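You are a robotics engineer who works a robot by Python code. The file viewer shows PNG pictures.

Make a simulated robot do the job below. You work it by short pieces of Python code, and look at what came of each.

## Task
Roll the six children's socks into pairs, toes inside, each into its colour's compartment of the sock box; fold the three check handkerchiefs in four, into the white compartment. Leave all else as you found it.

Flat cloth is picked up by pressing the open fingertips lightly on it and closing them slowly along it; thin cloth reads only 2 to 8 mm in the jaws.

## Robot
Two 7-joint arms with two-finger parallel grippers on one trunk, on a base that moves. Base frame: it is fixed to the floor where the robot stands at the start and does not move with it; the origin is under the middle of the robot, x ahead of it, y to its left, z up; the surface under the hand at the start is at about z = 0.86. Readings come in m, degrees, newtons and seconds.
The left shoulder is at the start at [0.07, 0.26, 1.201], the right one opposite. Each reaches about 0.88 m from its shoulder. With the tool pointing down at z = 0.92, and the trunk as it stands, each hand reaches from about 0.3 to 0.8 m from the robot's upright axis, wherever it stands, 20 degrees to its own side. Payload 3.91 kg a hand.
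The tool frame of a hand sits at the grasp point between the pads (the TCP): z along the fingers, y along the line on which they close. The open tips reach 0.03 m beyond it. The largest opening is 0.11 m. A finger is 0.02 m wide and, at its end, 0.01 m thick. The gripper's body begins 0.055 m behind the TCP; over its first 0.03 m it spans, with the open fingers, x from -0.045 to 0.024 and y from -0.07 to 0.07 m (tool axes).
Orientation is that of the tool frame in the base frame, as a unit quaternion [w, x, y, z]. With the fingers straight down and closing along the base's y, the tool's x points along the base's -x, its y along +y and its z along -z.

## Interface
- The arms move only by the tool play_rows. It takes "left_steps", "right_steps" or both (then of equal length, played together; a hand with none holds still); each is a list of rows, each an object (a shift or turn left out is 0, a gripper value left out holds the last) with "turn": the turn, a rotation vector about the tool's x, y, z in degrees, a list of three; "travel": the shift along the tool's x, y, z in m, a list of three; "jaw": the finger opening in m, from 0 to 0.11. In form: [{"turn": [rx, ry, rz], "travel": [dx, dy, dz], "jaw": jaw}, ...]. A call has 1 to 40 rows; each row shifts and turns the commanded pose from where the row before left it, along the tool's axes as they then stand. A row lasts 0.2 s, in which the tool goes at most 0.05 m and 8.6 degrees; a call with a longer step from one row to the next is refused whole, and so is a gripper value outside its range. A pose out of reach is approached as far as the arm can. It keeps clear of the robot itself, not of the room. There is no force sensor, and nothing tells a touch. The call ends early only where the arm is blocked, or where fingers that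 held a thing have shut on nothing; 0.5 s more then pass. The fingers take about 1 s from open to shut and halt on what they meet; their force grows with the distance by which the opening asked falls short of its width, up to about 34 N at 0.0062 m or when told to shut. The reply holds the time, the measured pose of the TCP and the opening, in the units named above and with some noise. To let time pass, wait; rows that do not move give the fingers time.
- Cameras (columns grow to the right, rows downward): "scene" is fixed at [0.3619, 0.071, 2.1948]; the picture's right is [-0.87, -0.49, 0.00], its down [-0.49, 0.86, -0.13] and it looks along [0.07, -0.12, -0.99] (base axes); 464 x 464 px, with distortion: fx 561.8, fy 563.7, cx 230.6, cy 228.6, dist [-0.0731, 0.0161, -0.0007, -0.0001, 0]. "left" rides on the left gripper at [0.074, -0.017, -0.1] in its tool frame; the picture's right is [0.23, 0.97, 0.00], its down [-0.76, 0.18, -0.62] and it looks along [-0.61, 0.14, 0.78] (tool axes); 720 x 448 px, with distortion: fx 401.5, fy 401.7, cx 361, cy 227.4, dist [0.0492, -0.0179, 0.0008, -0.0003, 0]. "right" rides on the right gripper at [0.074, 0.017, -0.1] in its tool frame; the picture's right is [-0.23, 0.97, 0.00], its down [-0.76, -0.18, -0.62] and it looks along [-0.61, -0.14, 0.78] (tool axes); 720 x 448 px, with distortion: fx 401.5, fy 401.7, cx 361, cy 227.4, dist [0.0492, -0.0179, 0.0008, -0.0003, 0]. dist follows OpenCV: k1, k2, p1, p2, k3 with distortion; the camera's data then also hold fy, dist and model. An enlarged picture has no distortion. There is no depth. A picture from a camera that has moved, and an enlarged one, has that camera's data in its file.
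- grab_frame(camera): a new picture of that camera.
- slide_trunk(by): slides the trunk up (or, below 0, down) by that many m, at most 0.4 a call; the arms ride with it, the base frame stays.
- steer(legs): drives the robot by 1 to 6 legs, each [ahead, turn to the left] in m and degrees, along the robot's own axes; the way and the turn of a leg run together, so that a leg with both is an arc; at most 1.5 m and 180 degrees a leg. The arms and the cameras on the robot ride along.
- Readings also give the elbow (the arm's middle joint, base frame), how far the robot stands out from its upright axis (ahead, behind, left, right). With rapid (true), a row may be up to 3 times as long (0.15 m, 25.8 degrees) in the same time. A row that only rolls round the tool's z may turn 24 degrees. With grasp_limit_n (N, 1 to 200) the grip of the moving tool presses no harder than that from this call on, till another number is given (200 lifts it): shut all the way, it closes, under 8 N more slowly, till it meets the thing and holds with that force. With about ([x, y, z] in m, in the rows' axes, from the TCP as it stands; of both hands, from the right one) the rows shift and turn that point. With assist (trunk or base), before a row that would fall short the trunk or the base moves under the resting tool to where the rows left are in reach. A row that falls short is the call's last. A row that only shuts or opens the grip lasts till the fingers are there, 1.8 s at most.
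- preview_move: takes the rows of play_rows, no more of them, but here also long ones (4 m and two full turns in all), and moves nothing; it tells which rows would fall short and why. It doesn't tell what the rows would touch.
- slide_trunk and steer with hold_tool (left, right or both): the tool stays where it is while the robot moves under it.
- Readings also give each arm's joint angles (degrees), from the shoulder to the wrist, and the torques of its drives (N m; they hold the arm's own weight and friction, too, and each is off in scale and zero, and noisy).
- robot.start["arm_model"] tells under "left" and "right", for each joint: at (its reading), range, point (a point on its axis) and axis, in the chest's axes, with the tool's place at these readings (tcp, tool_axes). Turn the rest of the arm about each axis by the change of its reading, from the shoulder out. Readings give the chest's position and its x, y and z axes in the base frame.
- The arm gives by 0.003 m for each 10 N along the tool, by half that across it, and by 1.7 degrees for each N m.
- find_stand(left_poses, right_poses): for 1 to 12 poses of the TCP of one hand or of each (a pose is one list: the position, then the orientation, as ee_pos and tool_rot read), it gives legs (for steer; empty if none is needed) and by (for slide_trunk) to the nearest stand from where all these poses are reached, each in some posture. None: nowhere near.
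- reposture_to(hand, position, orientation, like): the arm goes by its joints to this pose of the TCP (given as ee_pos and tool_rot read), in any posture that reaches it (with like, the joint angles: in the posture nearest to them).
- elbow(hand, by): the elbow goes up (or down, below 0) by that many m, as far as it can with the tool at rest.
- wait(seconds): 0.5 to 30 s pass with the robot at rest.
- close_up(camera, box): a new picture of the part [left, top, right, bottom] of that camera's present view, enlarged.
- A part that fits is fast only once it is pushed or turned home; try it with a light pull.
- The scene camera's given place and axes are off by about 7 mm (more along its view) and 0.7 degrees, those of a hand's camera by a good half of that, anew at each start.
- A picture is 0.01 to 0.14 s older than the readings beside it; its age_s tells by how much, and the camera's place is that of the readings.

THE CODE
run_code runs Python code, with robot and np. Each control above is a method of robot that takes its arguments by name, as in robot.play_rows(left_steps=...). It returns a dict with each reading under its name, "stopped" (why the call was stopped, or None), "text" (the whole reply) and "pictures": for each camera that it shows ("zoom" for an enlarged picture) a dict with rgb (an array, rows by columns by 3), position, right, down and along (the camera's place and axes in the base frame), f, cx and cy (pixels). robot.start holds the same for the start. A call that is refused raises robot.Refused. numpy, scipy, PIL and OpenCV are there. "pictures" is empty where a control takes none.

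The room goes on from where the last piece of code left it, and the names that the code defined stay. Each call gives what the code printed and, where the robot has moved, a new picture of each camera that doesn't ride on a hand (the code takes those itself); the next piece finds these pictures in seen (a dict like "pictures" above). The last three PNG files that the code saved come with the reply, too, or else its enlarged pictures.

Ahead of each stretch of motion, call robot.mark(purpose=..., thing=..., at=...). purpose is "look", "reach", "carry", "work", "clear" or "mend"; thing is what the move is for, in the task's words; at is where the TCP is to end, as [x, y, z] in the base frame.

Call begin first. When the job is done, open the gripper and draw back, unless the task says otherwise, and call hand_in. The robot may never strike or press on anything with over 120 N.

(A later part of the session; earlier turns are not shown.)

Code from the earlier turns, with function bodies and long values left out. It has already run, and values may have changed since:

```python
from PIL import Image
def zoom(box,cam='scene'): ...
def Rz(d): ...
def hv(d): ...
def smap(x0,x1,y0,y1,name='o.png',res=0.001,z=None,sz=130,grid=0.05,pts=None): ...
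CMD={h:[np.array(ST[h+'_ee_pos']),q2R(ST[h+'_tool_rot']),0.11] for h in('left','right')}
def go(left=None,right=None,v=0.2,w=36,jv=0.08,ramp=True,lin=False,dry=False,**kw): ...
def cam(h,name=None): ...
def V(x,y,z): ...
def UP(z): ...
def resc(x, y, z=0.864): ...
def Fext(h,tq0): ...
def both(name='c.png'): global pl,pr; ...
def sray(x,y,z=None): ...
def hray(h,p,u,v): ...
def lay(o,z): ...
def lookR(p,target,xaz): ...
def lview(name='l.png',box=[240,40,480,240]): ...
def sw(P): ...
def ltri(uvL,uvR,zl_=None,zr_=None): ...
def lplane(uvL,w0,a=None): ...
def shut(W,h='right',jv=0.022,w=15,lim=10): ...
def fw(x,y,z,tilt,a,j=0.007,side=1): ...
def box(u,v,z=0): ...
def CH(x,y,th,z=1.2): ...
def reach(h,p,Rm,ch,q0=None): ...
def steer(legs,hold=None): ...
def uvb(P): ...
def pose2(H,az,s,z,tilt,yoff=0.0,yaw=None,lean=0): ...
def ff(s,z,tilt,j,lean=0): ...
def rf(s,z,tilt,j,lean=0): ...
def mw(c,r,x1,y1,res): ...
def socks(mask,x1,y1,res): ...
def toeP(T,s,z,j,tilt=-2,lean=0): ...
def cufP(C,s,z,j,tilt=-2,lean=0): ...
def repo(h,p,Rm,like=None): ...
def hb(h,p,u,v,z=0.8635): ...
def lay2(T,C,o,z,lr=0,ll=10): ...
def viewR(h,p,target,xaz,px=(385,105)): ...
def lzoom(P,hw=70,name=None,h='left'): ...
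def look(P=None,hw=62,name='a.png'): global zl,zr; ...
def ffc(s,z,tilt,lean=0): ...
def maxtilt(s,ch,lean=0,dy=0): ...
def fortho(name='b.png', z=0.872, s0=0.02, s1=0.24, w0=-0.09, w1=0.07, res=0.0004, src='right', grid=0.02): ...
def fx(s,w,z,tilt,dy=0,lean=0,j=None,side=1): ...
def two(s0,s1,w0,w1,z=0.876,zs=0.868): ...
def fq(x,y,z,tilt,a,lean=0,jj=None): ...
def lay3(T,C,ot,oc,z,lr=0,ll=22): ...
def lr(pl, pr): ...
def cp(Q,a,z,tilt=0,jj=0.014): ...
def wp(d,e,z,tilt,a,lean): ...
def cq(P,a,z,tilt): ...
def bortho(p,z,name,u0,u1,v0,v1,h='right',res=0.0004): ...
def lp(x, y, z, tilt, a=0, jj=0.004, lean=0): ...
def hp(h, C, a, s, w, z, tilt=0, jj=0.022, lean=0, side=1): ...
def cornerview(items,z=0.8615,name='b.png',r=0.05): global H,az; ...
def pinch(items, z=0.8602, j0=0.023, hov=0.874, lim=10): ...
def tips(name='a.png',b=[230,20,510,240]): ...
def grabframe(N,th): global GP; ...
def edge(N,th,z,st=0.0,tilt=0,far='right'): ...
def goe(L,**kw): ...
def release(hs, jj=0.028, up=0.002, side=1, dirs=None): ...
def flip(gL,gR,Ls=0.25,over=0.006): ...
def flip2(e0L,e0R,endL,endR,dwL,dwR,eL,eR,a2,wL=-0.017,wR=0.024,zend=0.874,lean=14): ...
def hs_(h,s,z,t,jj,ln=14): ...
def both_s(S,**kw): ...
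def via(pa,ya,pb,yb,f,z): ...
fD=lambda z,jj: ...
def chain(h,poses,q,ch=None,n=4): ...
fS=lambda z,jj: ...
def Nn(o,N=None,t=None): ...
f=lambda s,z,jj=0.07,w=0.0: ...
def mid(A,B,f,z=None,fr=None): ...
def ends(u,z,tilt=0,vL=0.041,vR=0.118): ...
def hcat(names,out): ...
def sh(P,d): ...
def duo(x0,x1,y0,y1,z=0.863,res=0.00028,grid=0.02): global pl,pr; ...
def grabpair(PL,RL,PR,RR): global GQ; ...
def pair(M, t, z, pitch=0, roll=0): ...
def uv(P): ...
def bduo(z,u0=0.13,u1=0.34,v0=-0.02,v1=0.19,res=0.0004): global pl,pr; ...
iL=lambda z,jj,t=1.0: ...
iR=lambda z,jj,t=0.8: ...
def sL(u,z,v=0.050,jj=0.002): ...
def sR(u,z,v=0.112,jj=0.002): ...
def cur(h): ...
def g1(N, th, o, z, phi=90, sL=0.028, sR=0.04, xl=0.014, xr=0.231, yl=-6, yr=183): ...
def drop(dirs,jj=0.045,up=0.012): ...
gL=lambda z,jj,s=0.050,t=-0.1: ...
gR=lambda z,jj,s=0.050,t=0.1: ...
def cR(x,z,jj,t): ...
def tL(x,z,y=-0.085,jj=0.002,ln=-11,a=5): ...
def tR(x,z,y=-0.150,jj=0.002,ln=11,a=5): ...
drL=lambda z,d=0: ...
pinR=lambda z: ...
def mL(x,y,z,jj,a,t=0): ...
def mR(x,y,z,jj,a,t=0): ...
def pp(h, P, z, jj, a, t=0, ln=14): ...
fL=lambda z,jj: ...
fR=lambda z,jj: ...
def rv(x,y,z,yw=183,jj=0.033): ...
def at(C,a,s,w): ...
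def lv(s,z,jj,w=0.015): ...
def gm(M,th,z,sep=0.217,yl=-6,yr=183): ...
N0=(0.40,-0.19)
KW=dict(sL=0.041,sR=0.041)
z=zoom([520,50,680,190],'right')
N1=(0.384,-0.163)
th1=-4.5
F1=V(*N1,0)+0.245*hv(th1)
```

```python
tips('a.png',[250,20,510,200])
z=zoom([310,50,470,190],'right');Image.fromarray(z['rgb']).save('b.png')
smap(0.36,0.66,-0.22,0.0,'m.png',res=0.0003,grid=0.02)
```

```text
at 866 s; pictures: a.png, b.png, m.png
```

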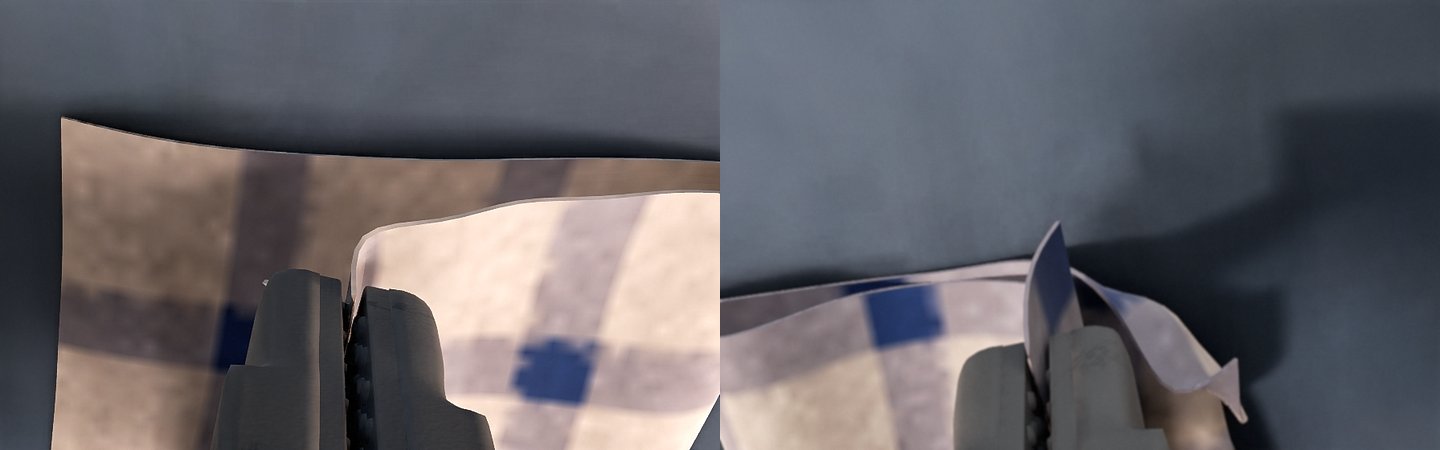

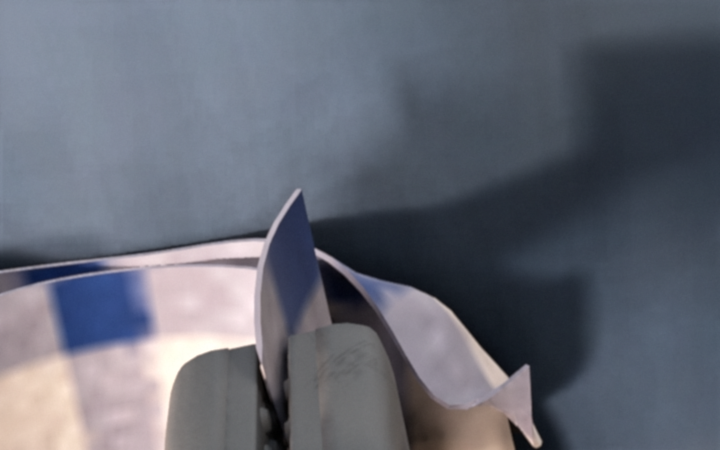

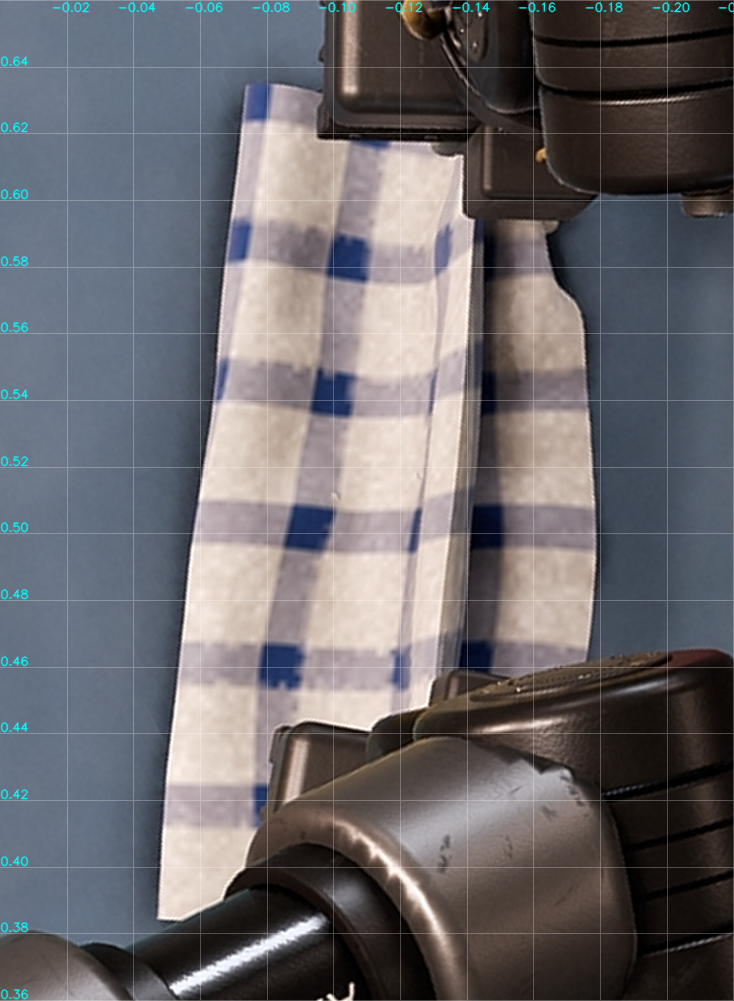

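```python
A=cur('right');eo=hv(th1+90);ex=hv(th1)
R1=(A[0]+0.003*eo-0.002*ex+UP(-0.018),A[1],0.0)
p=A[0]+0.003*eo-0.003*ex;p[2]=0.8625+0.03
go(right=[R1,(p,A[1],0.0)],v=0.05)
tips('a.png',[250,20,510,200])
```

```text
right t=867.2 [ 0.6148 -0.1348  0.8934] err mm [-0.2 -0.8  0.9] deg [-0.1  0.1  0. ] jaw 0.002 q [100, 5, -122, 73, -63, 18, 11] [21.51, 0.29, 5.99, -3.59, 0.24, 0.03, 0.1]
at 868 s; pictures: scene, a.png
```

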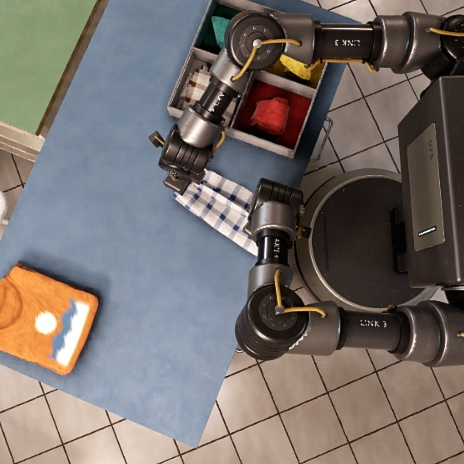

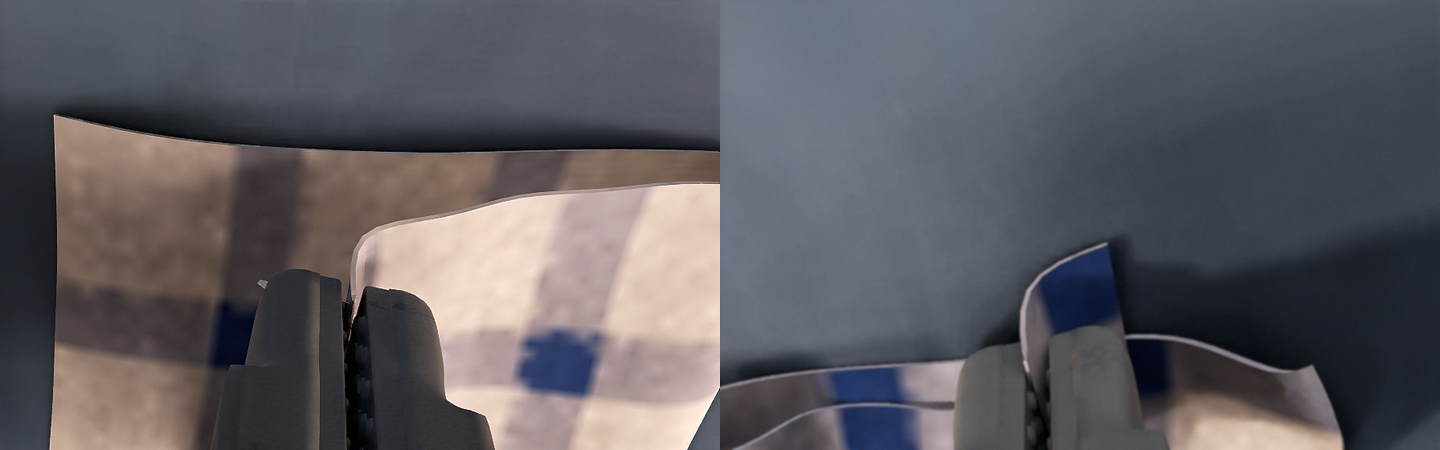

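```python
robot.mark(purpose='clear',thing='blue check handkerchief: let go of the first fold',at=[0.61,-0.15,0.95])
W={}
for h,jj,k,up in(('left',0.045,0.8,0.012),('right',0.034,1.0,0.0)):
    p,Rm,_=CMD[h];y=Rm[:,1]*np.sign(Rm[:,1]@eo);CMD[h][2]=0.002
    W[h]=[(p-y*(jj-0.002)/2*k+UP(up),Rm,jj)]
go(**W,jv=0.05,ramp=False,grasp_limit_n=200)
tips('a.png',[230,20,560,240])
```

```text
left t=868.9 [ 0.3977 -0.1369  0.9349] err mm [-0.6  0.2 -0.1] deg [0.1 0.2 0.2] jaw 0.0451 q [106, -2, -111, 110, -65, 8, 160] [19.62, 0.81, 6.39, -0.65, -0.05, -0.34, -0.07]
  right t=868.9 [ 0.614  -0.1506  0.8928] err mm [-0.6 -0.6  0.3] deg [-0.1  0.1  0. ] jaw 0.0339 q [100, 8, -122, 77, -62, 16, 12] [23.13, 1.52, 6.3, -3.55, -0.06, 0.11, 0.24]
at 869 s; pictures: scene, a.png
```

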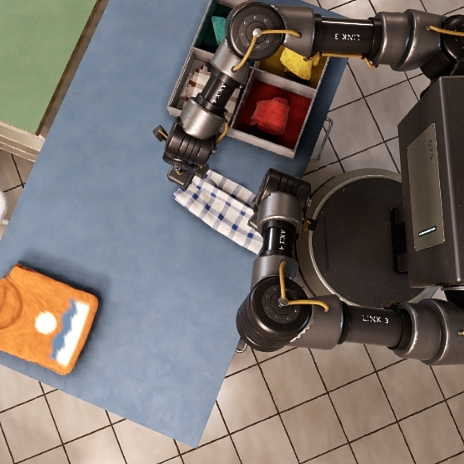

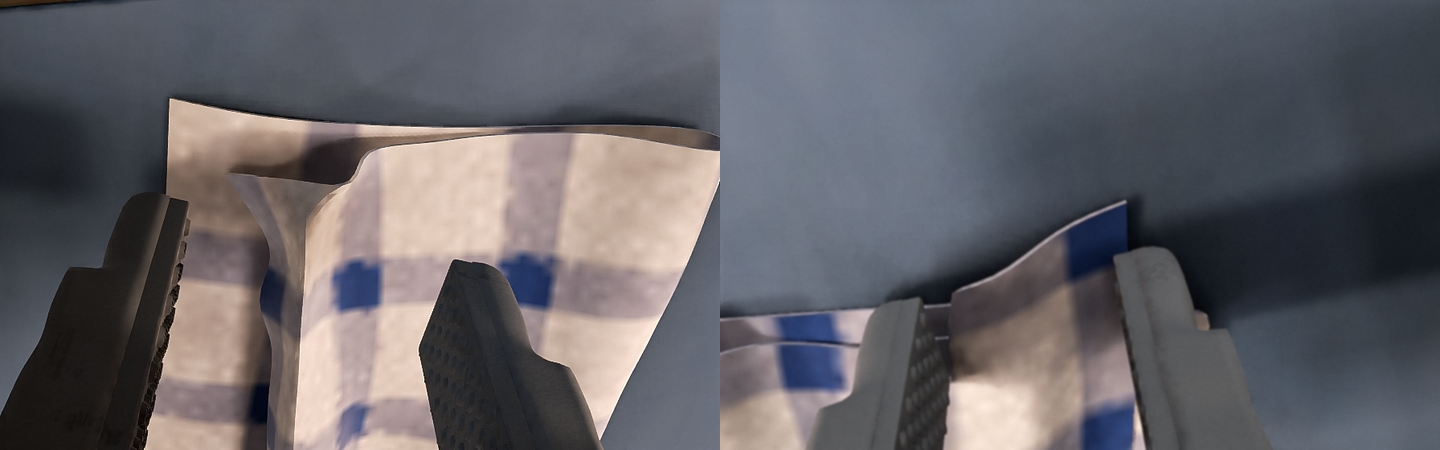

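```python
robot.mark(purpose='reach',thing='blue check handkerchief: middle of the strip',at=[0.512,-0.07,0.93])
HL=pp('left',(0.512,-0.077),0.90,0.062,-4);HR=pp('right',(0.507,-0.149),0.90,0.062,-4)
AL,AR=cur('left'),cur('right')
L0=sh(AL,UP(0.012));R0_=sh(AR,UP(0.045))
L1=mid(L0,HL,0.45,z=0.95,fr=0.6);R1=mid(R0_,HR,0.45,z=0.95,fr=0.6)
go(left=[L0,L1,HL],right=[R0_,R1,HR],dry=True)
```

```text
16 every row is in reach
at 869 s; pictures: scene
```

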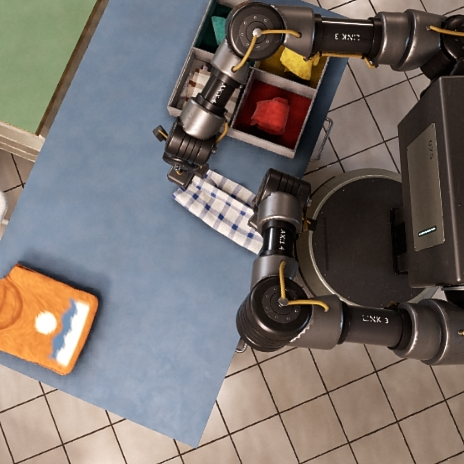

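```python
go(right=[R0_],v=0.1)
tips('a.png',[230,20,560,240])
duo(0.36,0.66,-0.21,-0.02,res=0.00032)
smap(0.36,0.66,-0.22,0.0,'m.png',res=0.0003,grid=0.02)
```

```text
right t=870.7 [ 0.6139 -0.1498  0.9376] err mm [-0.7  0.2  0.1] deg [-0.1  0.2  0. ] jaw 0.0336 q [104, 9, -120, 79, -66, 19, 12] [22.96, 1.51, 7.46, -3.67, -0.04, 0.21, 0.16]
at 871 s; pictures: scene, b.png, m.png
```

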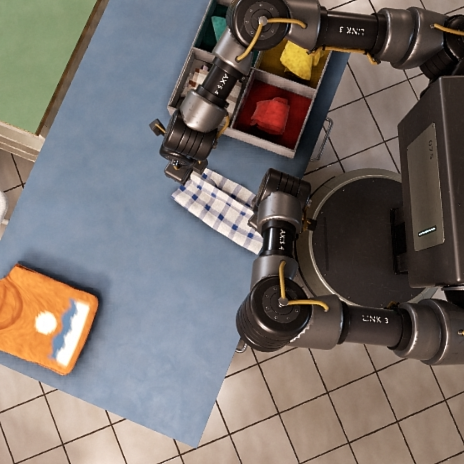

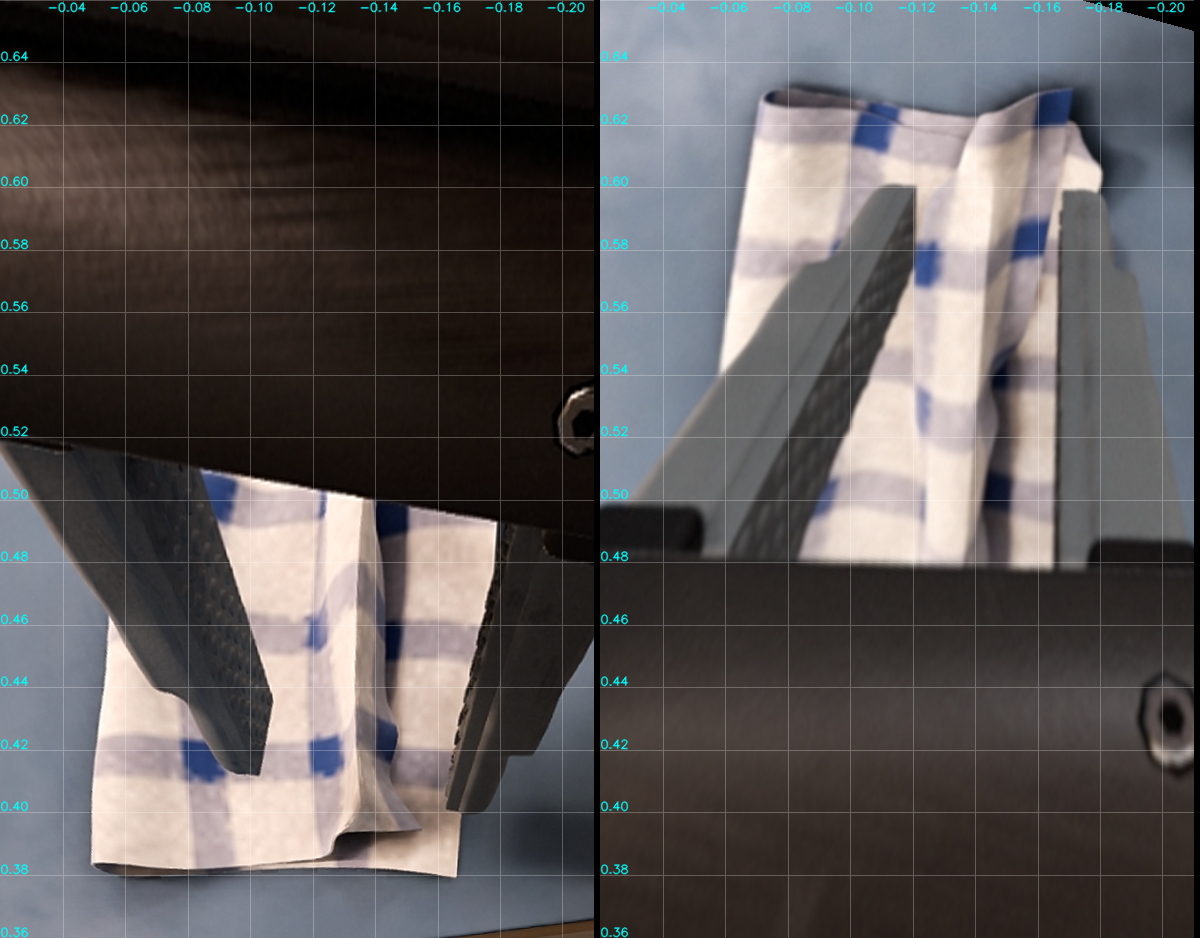

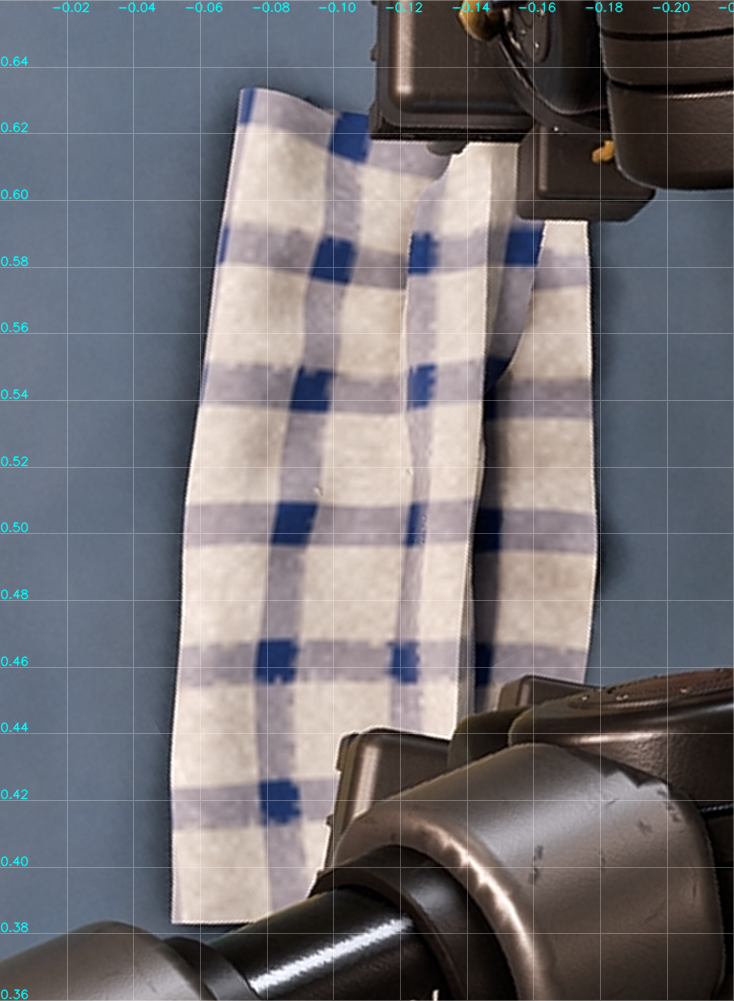

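```python
PLm=(0.510,-0.073);
def pr_(y,z,jj=0.062,ln=14): return pp('right',(0.507+(y+0.149)*0.05,y),z,jj,-3,0,ln)
def pl_(z,jj=0.062,ln=14): return pp('left',PLm,z,jj,-3,0,ln)
AL,AR=cur('left'),cur('right')
for ln in (14,16,18):
    HL=pl_(0.892,ln=ln);HR=pr_(-0.143,0.897,ln=ln)
    L1=mid(AL,HL,0.45,z=0.95,fr=0.6);R1=mid(AR,HR,0.45,z=0.95,fr=0.6)
    go(left=[L1,HL,pl_(0.861,ln=ln),pl_(0.861,ln=ln)],right=[R1,HR,pr_(-0.136,0.872,ln=ln),pr_(-0.136,0.862,ln=ln)],dry=True)
```

```text
15 every row is in reach
15 every row is in reach
15 every row is in reach
at 871 s; pictures: scene
```

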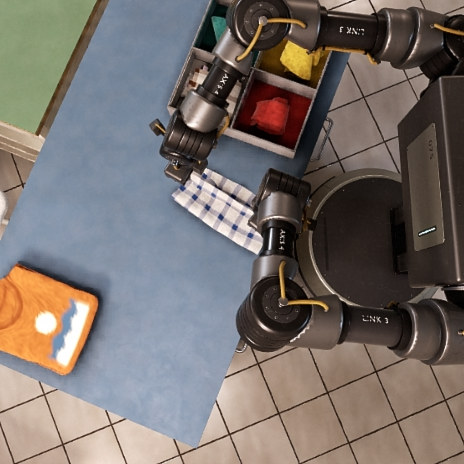

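```python
robot.mark(purpose='reach',thing='blue check handkerchief: middle of the strip',at=[0.51,-0.066,0.925])
HL=pl_(0.890);HR=pr_(-0.143,0.897)
L1=mid(AL,HL,0.45,z=0.95,fr=0.6);R1=mid(AR,HR,0.45,z=0.95,fr=0.6)
go(left=[L1,HL],right=[R1,HR],v=0.15,w=38)
both('c.png')
duo(0.36,0.66,-0.21,-0.02,res=0.00032)
```

```text
left t=874.0 [ 0.5102 -0.0657  0.9214] err mm [-0.2  0.1 -0.1] deg [-0.1  0.1  0.1] jaw 0.0622 q [105, 0, -126, 81, -45, 29, 53] [23.48, 0.71, 6.07, -2.06, 0.3, -0.31, -0.02]
  right t=874.0 [ 0.5057 -0.15    0.9281] err mm [-1.2  0.2 -0.4] deg [ 0.3  0.1 -0.2] jaw 0.0608 q [94, 18, -100, 108, -69, -7, 123] [19.71, 1.0, 8.37, -0.62, 0.58, 0.17, 0.12]
at 874 s; pictures: scene, c.png, b.png
```

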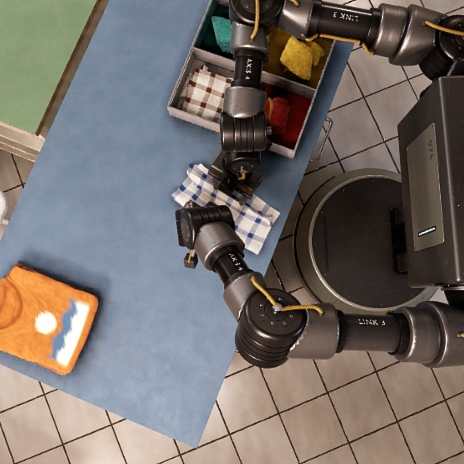

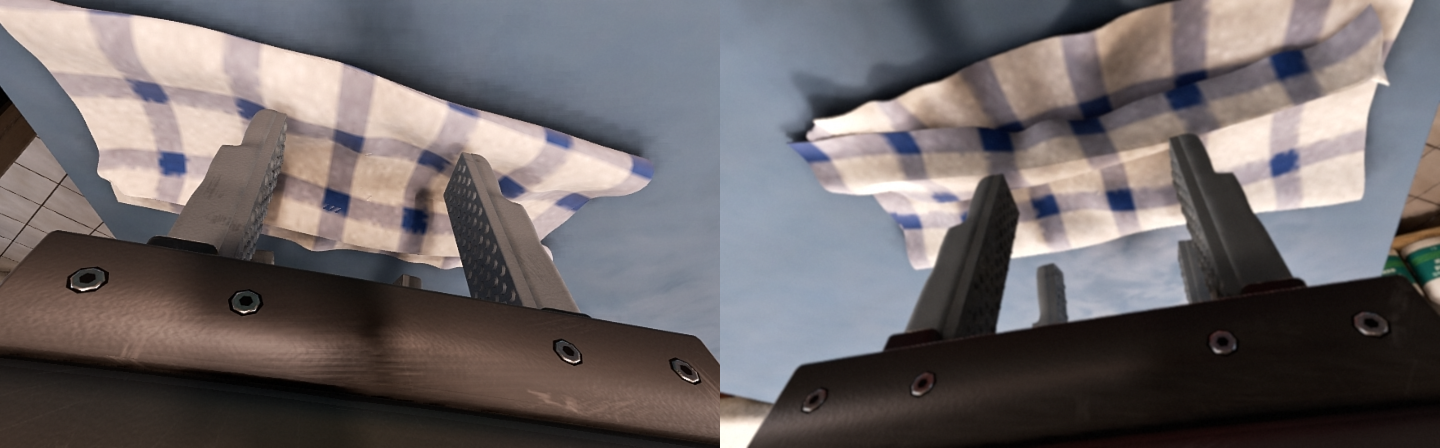

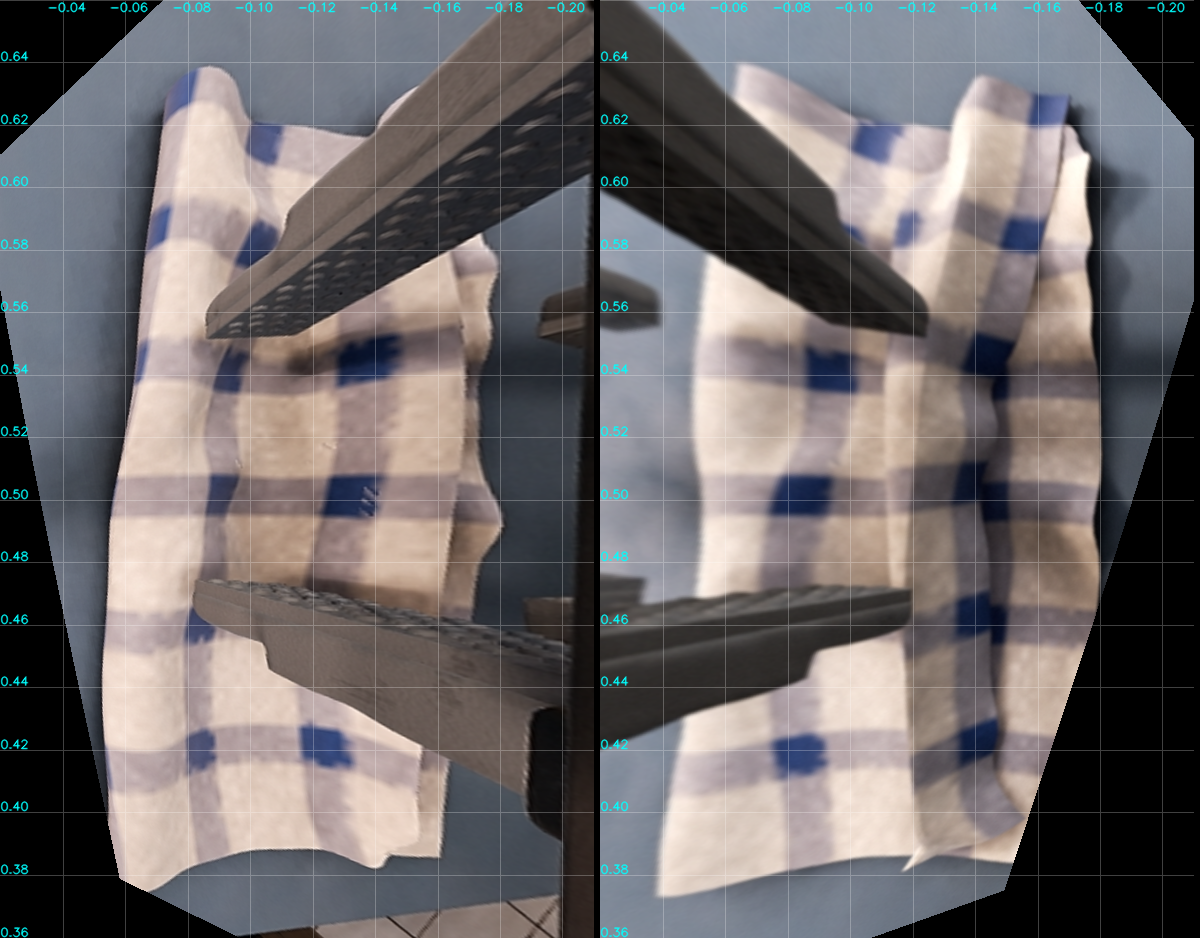

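```python
robot.mark(purpose='work',thing='blue check handkerchief: smooth its hem and pinch the middle',at=[0.507,-0.157,0.89])
go(left=[pl_(0.872),pl_(0.864),pl_(0.8595)],right=[pr_(-0.141,0.879),pr_(-0.134,0.868),pr_(-0.136,0.8622)],v=0.05)
both('c.png')
z=zoom([180,20,560,256],'right');Image.fromarray(z['rgb']).save('a.png')
```

```text
left t=875.4 [ 0.5103 -0.066   0.8929] err mm [-0.1 -0.2  1.9] deg [ 0.  -0.   0.1] jaw 0.0622 q [103, 0, -128, 79, -43, 28, 53] [21.64, -0.34, 4.45, -1.69, 0.13, -0.39, -0.01]
  right t=875.4 [ 0.5065 -0.1435  0.8938] err mm [-0.8 -0.3  0.1] deg [ 0.3  0.  -0. ] jaw 0.0608 q [90, 17, -101, 105, -67, -10, 120] [19.9, 1.38, 7.75, -0.52, 0.48, -0.04, 0.28]
at 875 s; pictures: scene, c.png, a.png
```

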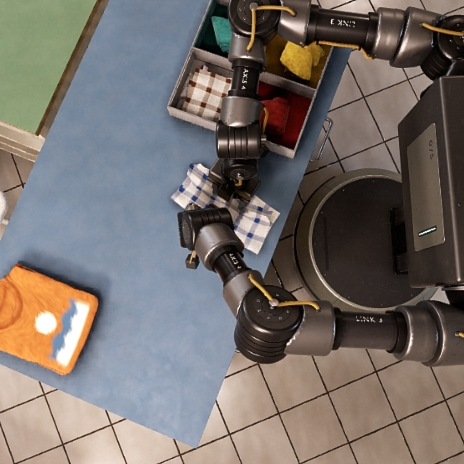

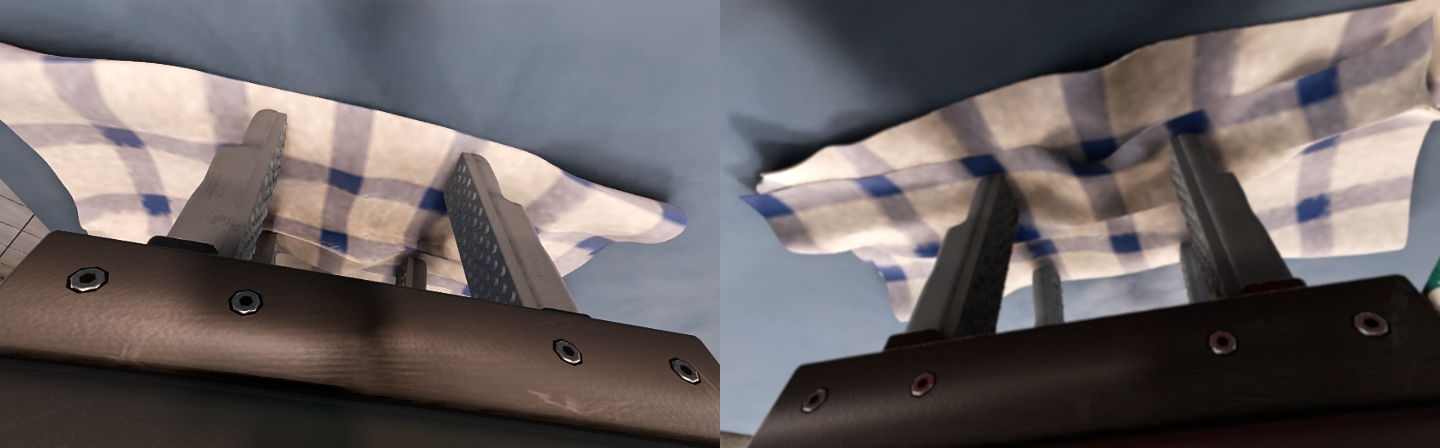

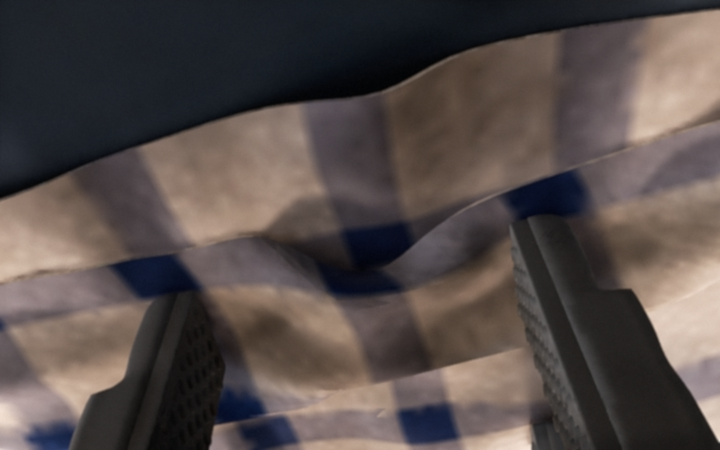

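```python
go(right=[pr_(-0.1385,0.8612),pr_(-0.151,0.8612)],v=0.03)
both('c.png')
duo(0.36,0.66,-0.21,-0.02,res=0.00032)
```

```text
right t=876.6 [ 0.5051 -0.1582  0.8933] err mm [-1.4  0.   0.6] deg [ 0.5 -0.1 -0.1] jaw 0.0608 q [90, 19, -101, 108, -67, -11, 121] [18.03, 1.9, 5.74, 0.55, 0.27, 0.24, 0.13]
at 877 s; pictures: scene, c.png, b.png
```

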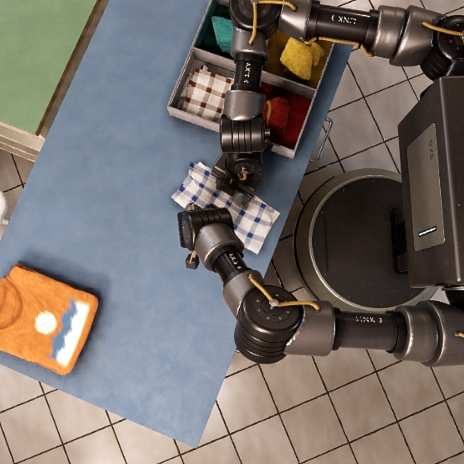

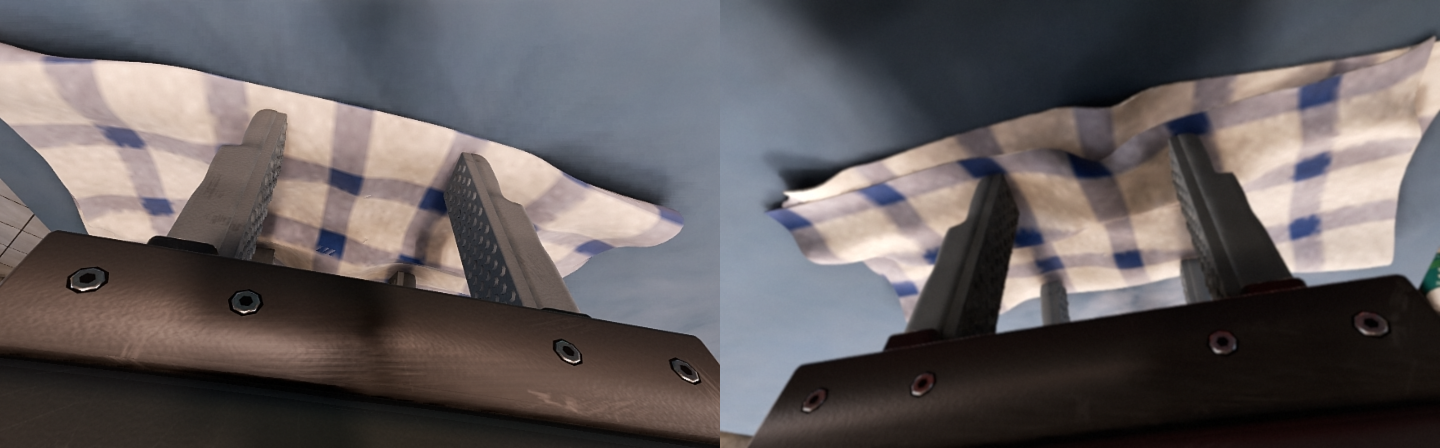

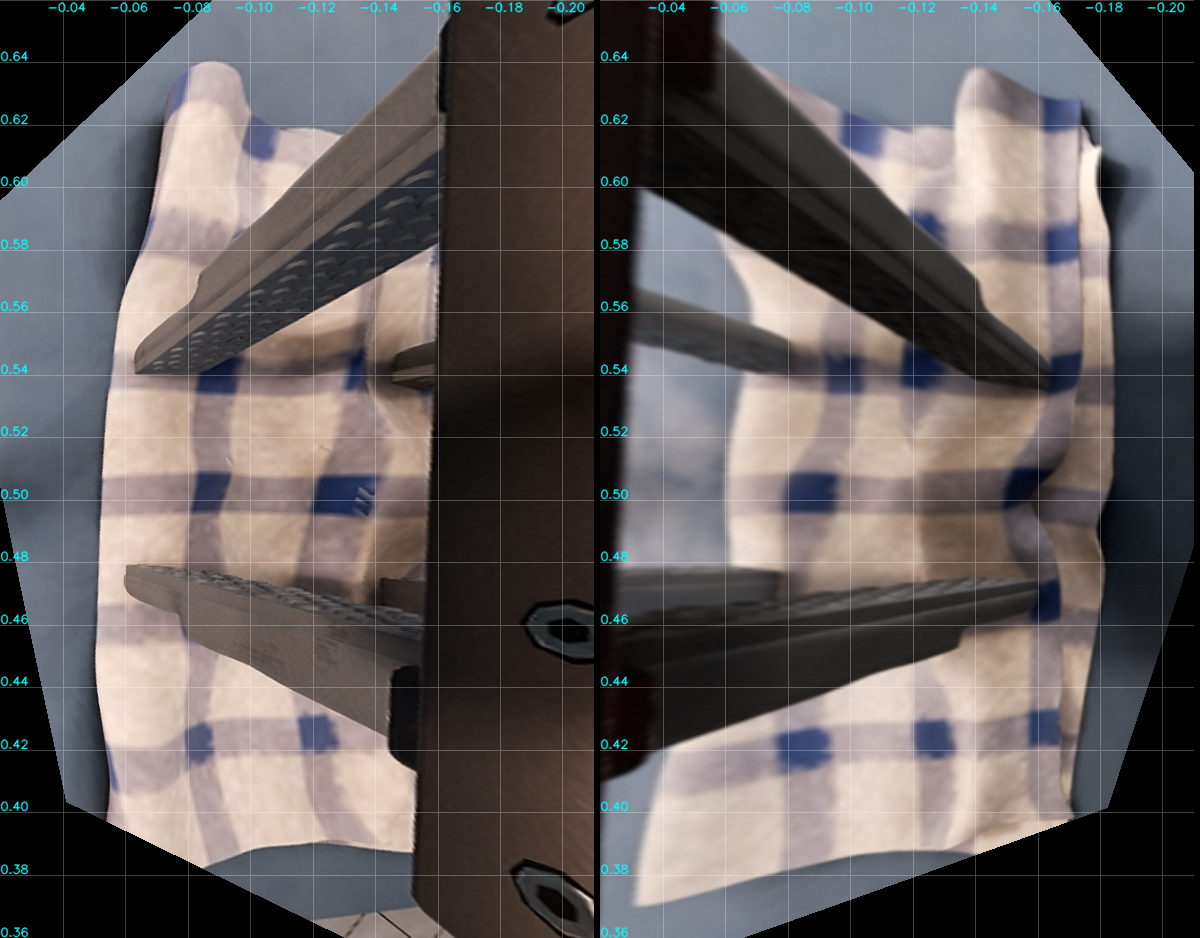

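```python
go(left=[pl_(0.858)],right=[pr_(-0.1525,0.858)],v=0.03)
go(left=[pl_(0.858,0.018)],right=[pr_(-0.1525,0.858,0.018)],jv=0.028,ramp=False)
both('c.png')
tips('a.png',[230,20,510,240])
```

```text
left t=877.2 [ 0.5102 -0.0661  0.8929] err mm [-0.2 -0.3  3.4] deg [ 0.  -0.   0.1] jaw 0.0622 q [102, 0, -128, 79, -43, 28, 53] [20.65, -0.4, 3.95, -0.95, 0.04, -0.34, 0.0]
  right t=877.2 [ 0.5049 -0.1591  0.8931] err mm [-1.5  0.6  3.6] deg [ 0.7 -0.  -0.1] jaw 0.0608 q [90, 19, -101, 108, -67, -11, 121] [15.65, 1.14, 4.85, -1.19, -0.71, 0.63, 0.04]
  left t=880.1 [ 0.5093 -0.0666  0.8931] err mm [-1.1 -0.8  3.6] deg [-0.1 -0.1 -0. ] jaw 0.0162 q [102, 0, -128, 80, -43, 28, 53] [20.52, 1.09, 3.82, -1.2, 0.05, -0.74, -0.06]
  right t=880.1 [ 0.5046 -0.1597  0.8931] err mm [-1.8  0.   3.6] deg [ 0.5 -0.1 -0. ] jaw 0.0168 q [90, 19, -101, 108, -67, -11, 121] [16.16, 1.33, 5.66, -1.41, -0.24, 0.1, 0.12]
at 880 s; pictures: scene, c.png, a.png
```

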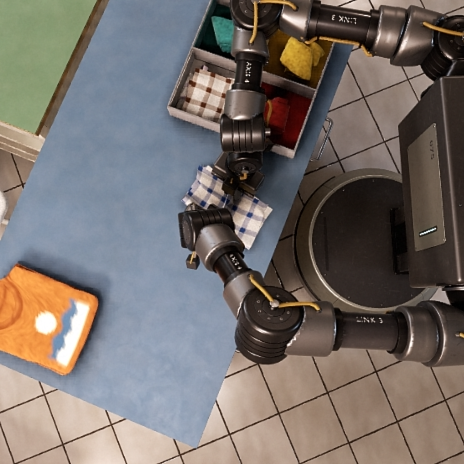

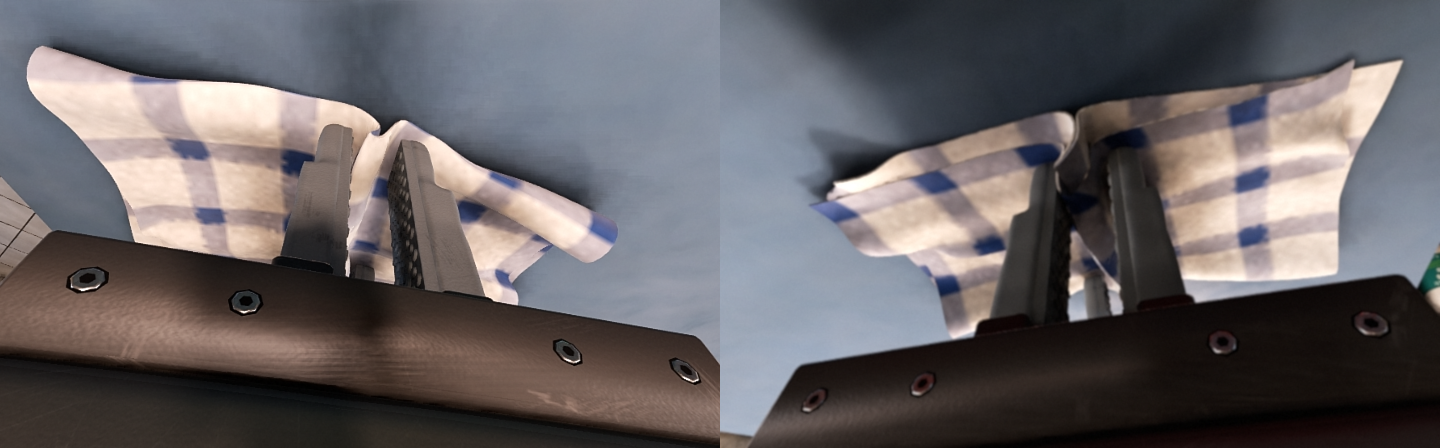

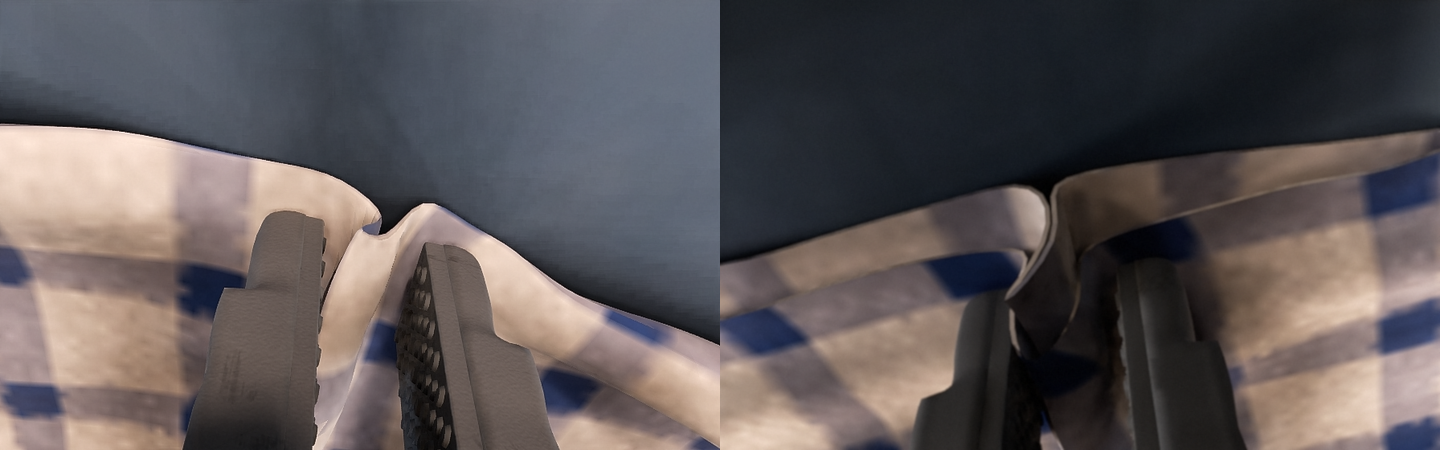

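```python
go(left=[pl_(0.858,0.0)],right=[pr_(-0.1525,0.858,0.0)],jv=0.035,ramp=False)
robot.mark(purpose='work',thing='blue check handkerchief: second fold',at=[0.55,-0.08,1.07])
PL,RL,_=cur('left');PR,RR,_=cur('right')
M0,t0=grabpair(PL,RL,PR,RR)
vM=0.078
BC=V(0.0446,-0.3484,0)
Mpre=BC+Rz(26.5)@(V(*box(0.235,vM,0)[:2],0)-BC);print(Mpre)
LL=[pair(M0,t0,0.90),pair(M0*0.9+Mpre*0.1,t0+3,0.965),pair(M0*0.45+Mpre*0.55,t0+20,1.025),pair(Mpre,34.7,1.045)]
goe(LL,dry=True)
goe(LL[:2],v=0.1)
both('c.png')
```

```text
left t=881.1 [ 0.5093 -0.0665  0.8929] err mm [-1.1 -0.7  3.4] deg [-0.1 -0.1  0.2] jaw 0.0025 q [102, 0, -128, 80, -43, 28, 53] [20.33, 0.91, 3.85, -1.0, -0.15, -0.49, 0.0]
  right t=881.1 [ 0.5043 -0.1597  0.8931] err mm [-2.1  0.   3.6] deg [ 0.2 -0.2 -0.2] jaw 0.0028 q [90, 19, -101, 108, -68, -11, 121] [17.1, 0.63, 5.38, -1.28, 0.01, 0.11, 0.09]
mid [ 0.5084 -0.1128  0.8604] th -2.3 sep 0.0796
[ 0.59404929 -0.06255     0.        ]
9 every row is in reach
  left t=882.9 [ 0.5158 -0.0607  0.9943] err mm [-0.7 -0.   0.2] deg [ 0.  -0.  -0.1] jaw 0.0025 q [113, 2, -124, 82, -47, 36, 57] [22.35, 2.13, 5.19, -2.85, 0.27, -0.44, -0.05]
  right t=882.9 [ 0.5163 -0.1549  0.9935] err mm [-1.2 -0.1 -0.6] deg [ 0.3 -0.2 -0.1] jaw 0.0028 q [104, 20, -100, 110, -68, 3, 122] [19.25, 2.12, 7.24, -1.28, 0.42, 0.08, 0.24]
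at 884 s; pictures: scene, c.png
```

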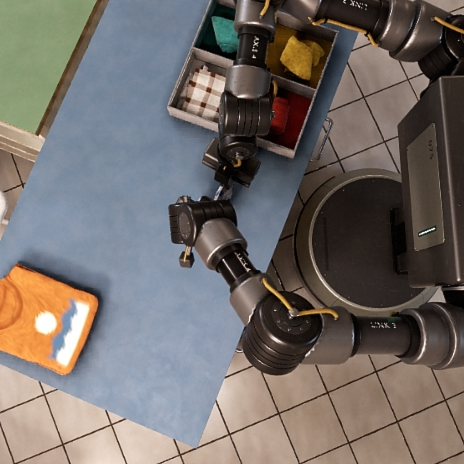

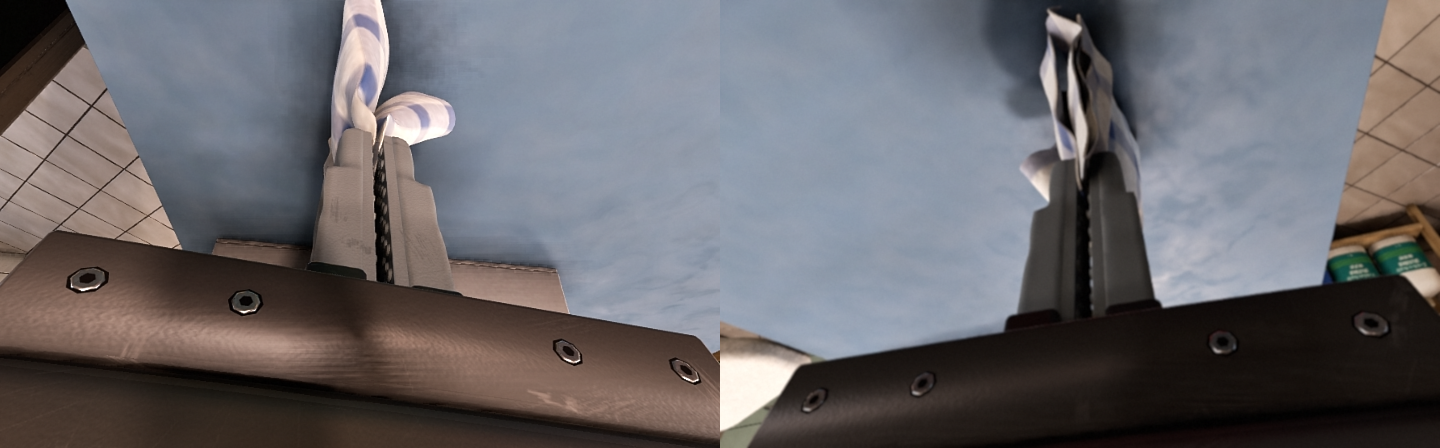

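```python
robot.mark(purpose='carry',thing='blue check handkerchief to the white compartment',at=[float(x) for x in box(0.235,vM,1.075)])
goe(LL[2:],v=0.12)
both('a.png')
steer([[0,-26.5]])
both('c.png')
bduo(0.89)
```

```text
left t=886.4 [ 0.5671 -0.0241  1.0734] err mm [-0.2 -0.3 -0.7] deg [ 0.1 -0.2 -0.1] jaw 0.0025 q [116, 1, -118, 69, -57, 37, 79] [23.49, 2.26, 5.52, -3.33, 0.43, -0.47, -0.01]
  right t=886.4 [ 0.6199 -0.1018  1.0737] err mm [-0.9 -0.5 -0.4] deg [ 0.  -0.1 -0. ] jaw 0.0028 q [112, 9, -109, 68, -71, 33, 59] [23.41, 2.75, 7.14, -3.72, 0.55, 0.06, 0.15]
steer None [0.0405, -0.3491, 3.8] [0.0446, -0.3479, 1.2032]
  left t=889.4 [ 0.6564 -0.2913  1.0736] err mm [  89.1 -267.5   -0.5] deg [ -0.1   0.3 -26.4] jaw 0.0025 q [116, 1, -118, 68, -58, 38, 79] 
  right t=889.4 [ 0.669  -0.3846  1.0742] err mm [ 4.820e+01 -2.833e+02  1.000e-01] deg [  0.   -0.1 -26.5] jaw 0.0028 q [112, 9, -109, 68, -71, 34, 59]
at 890 s; pictures: scene, a.png, c.png, b.png
```

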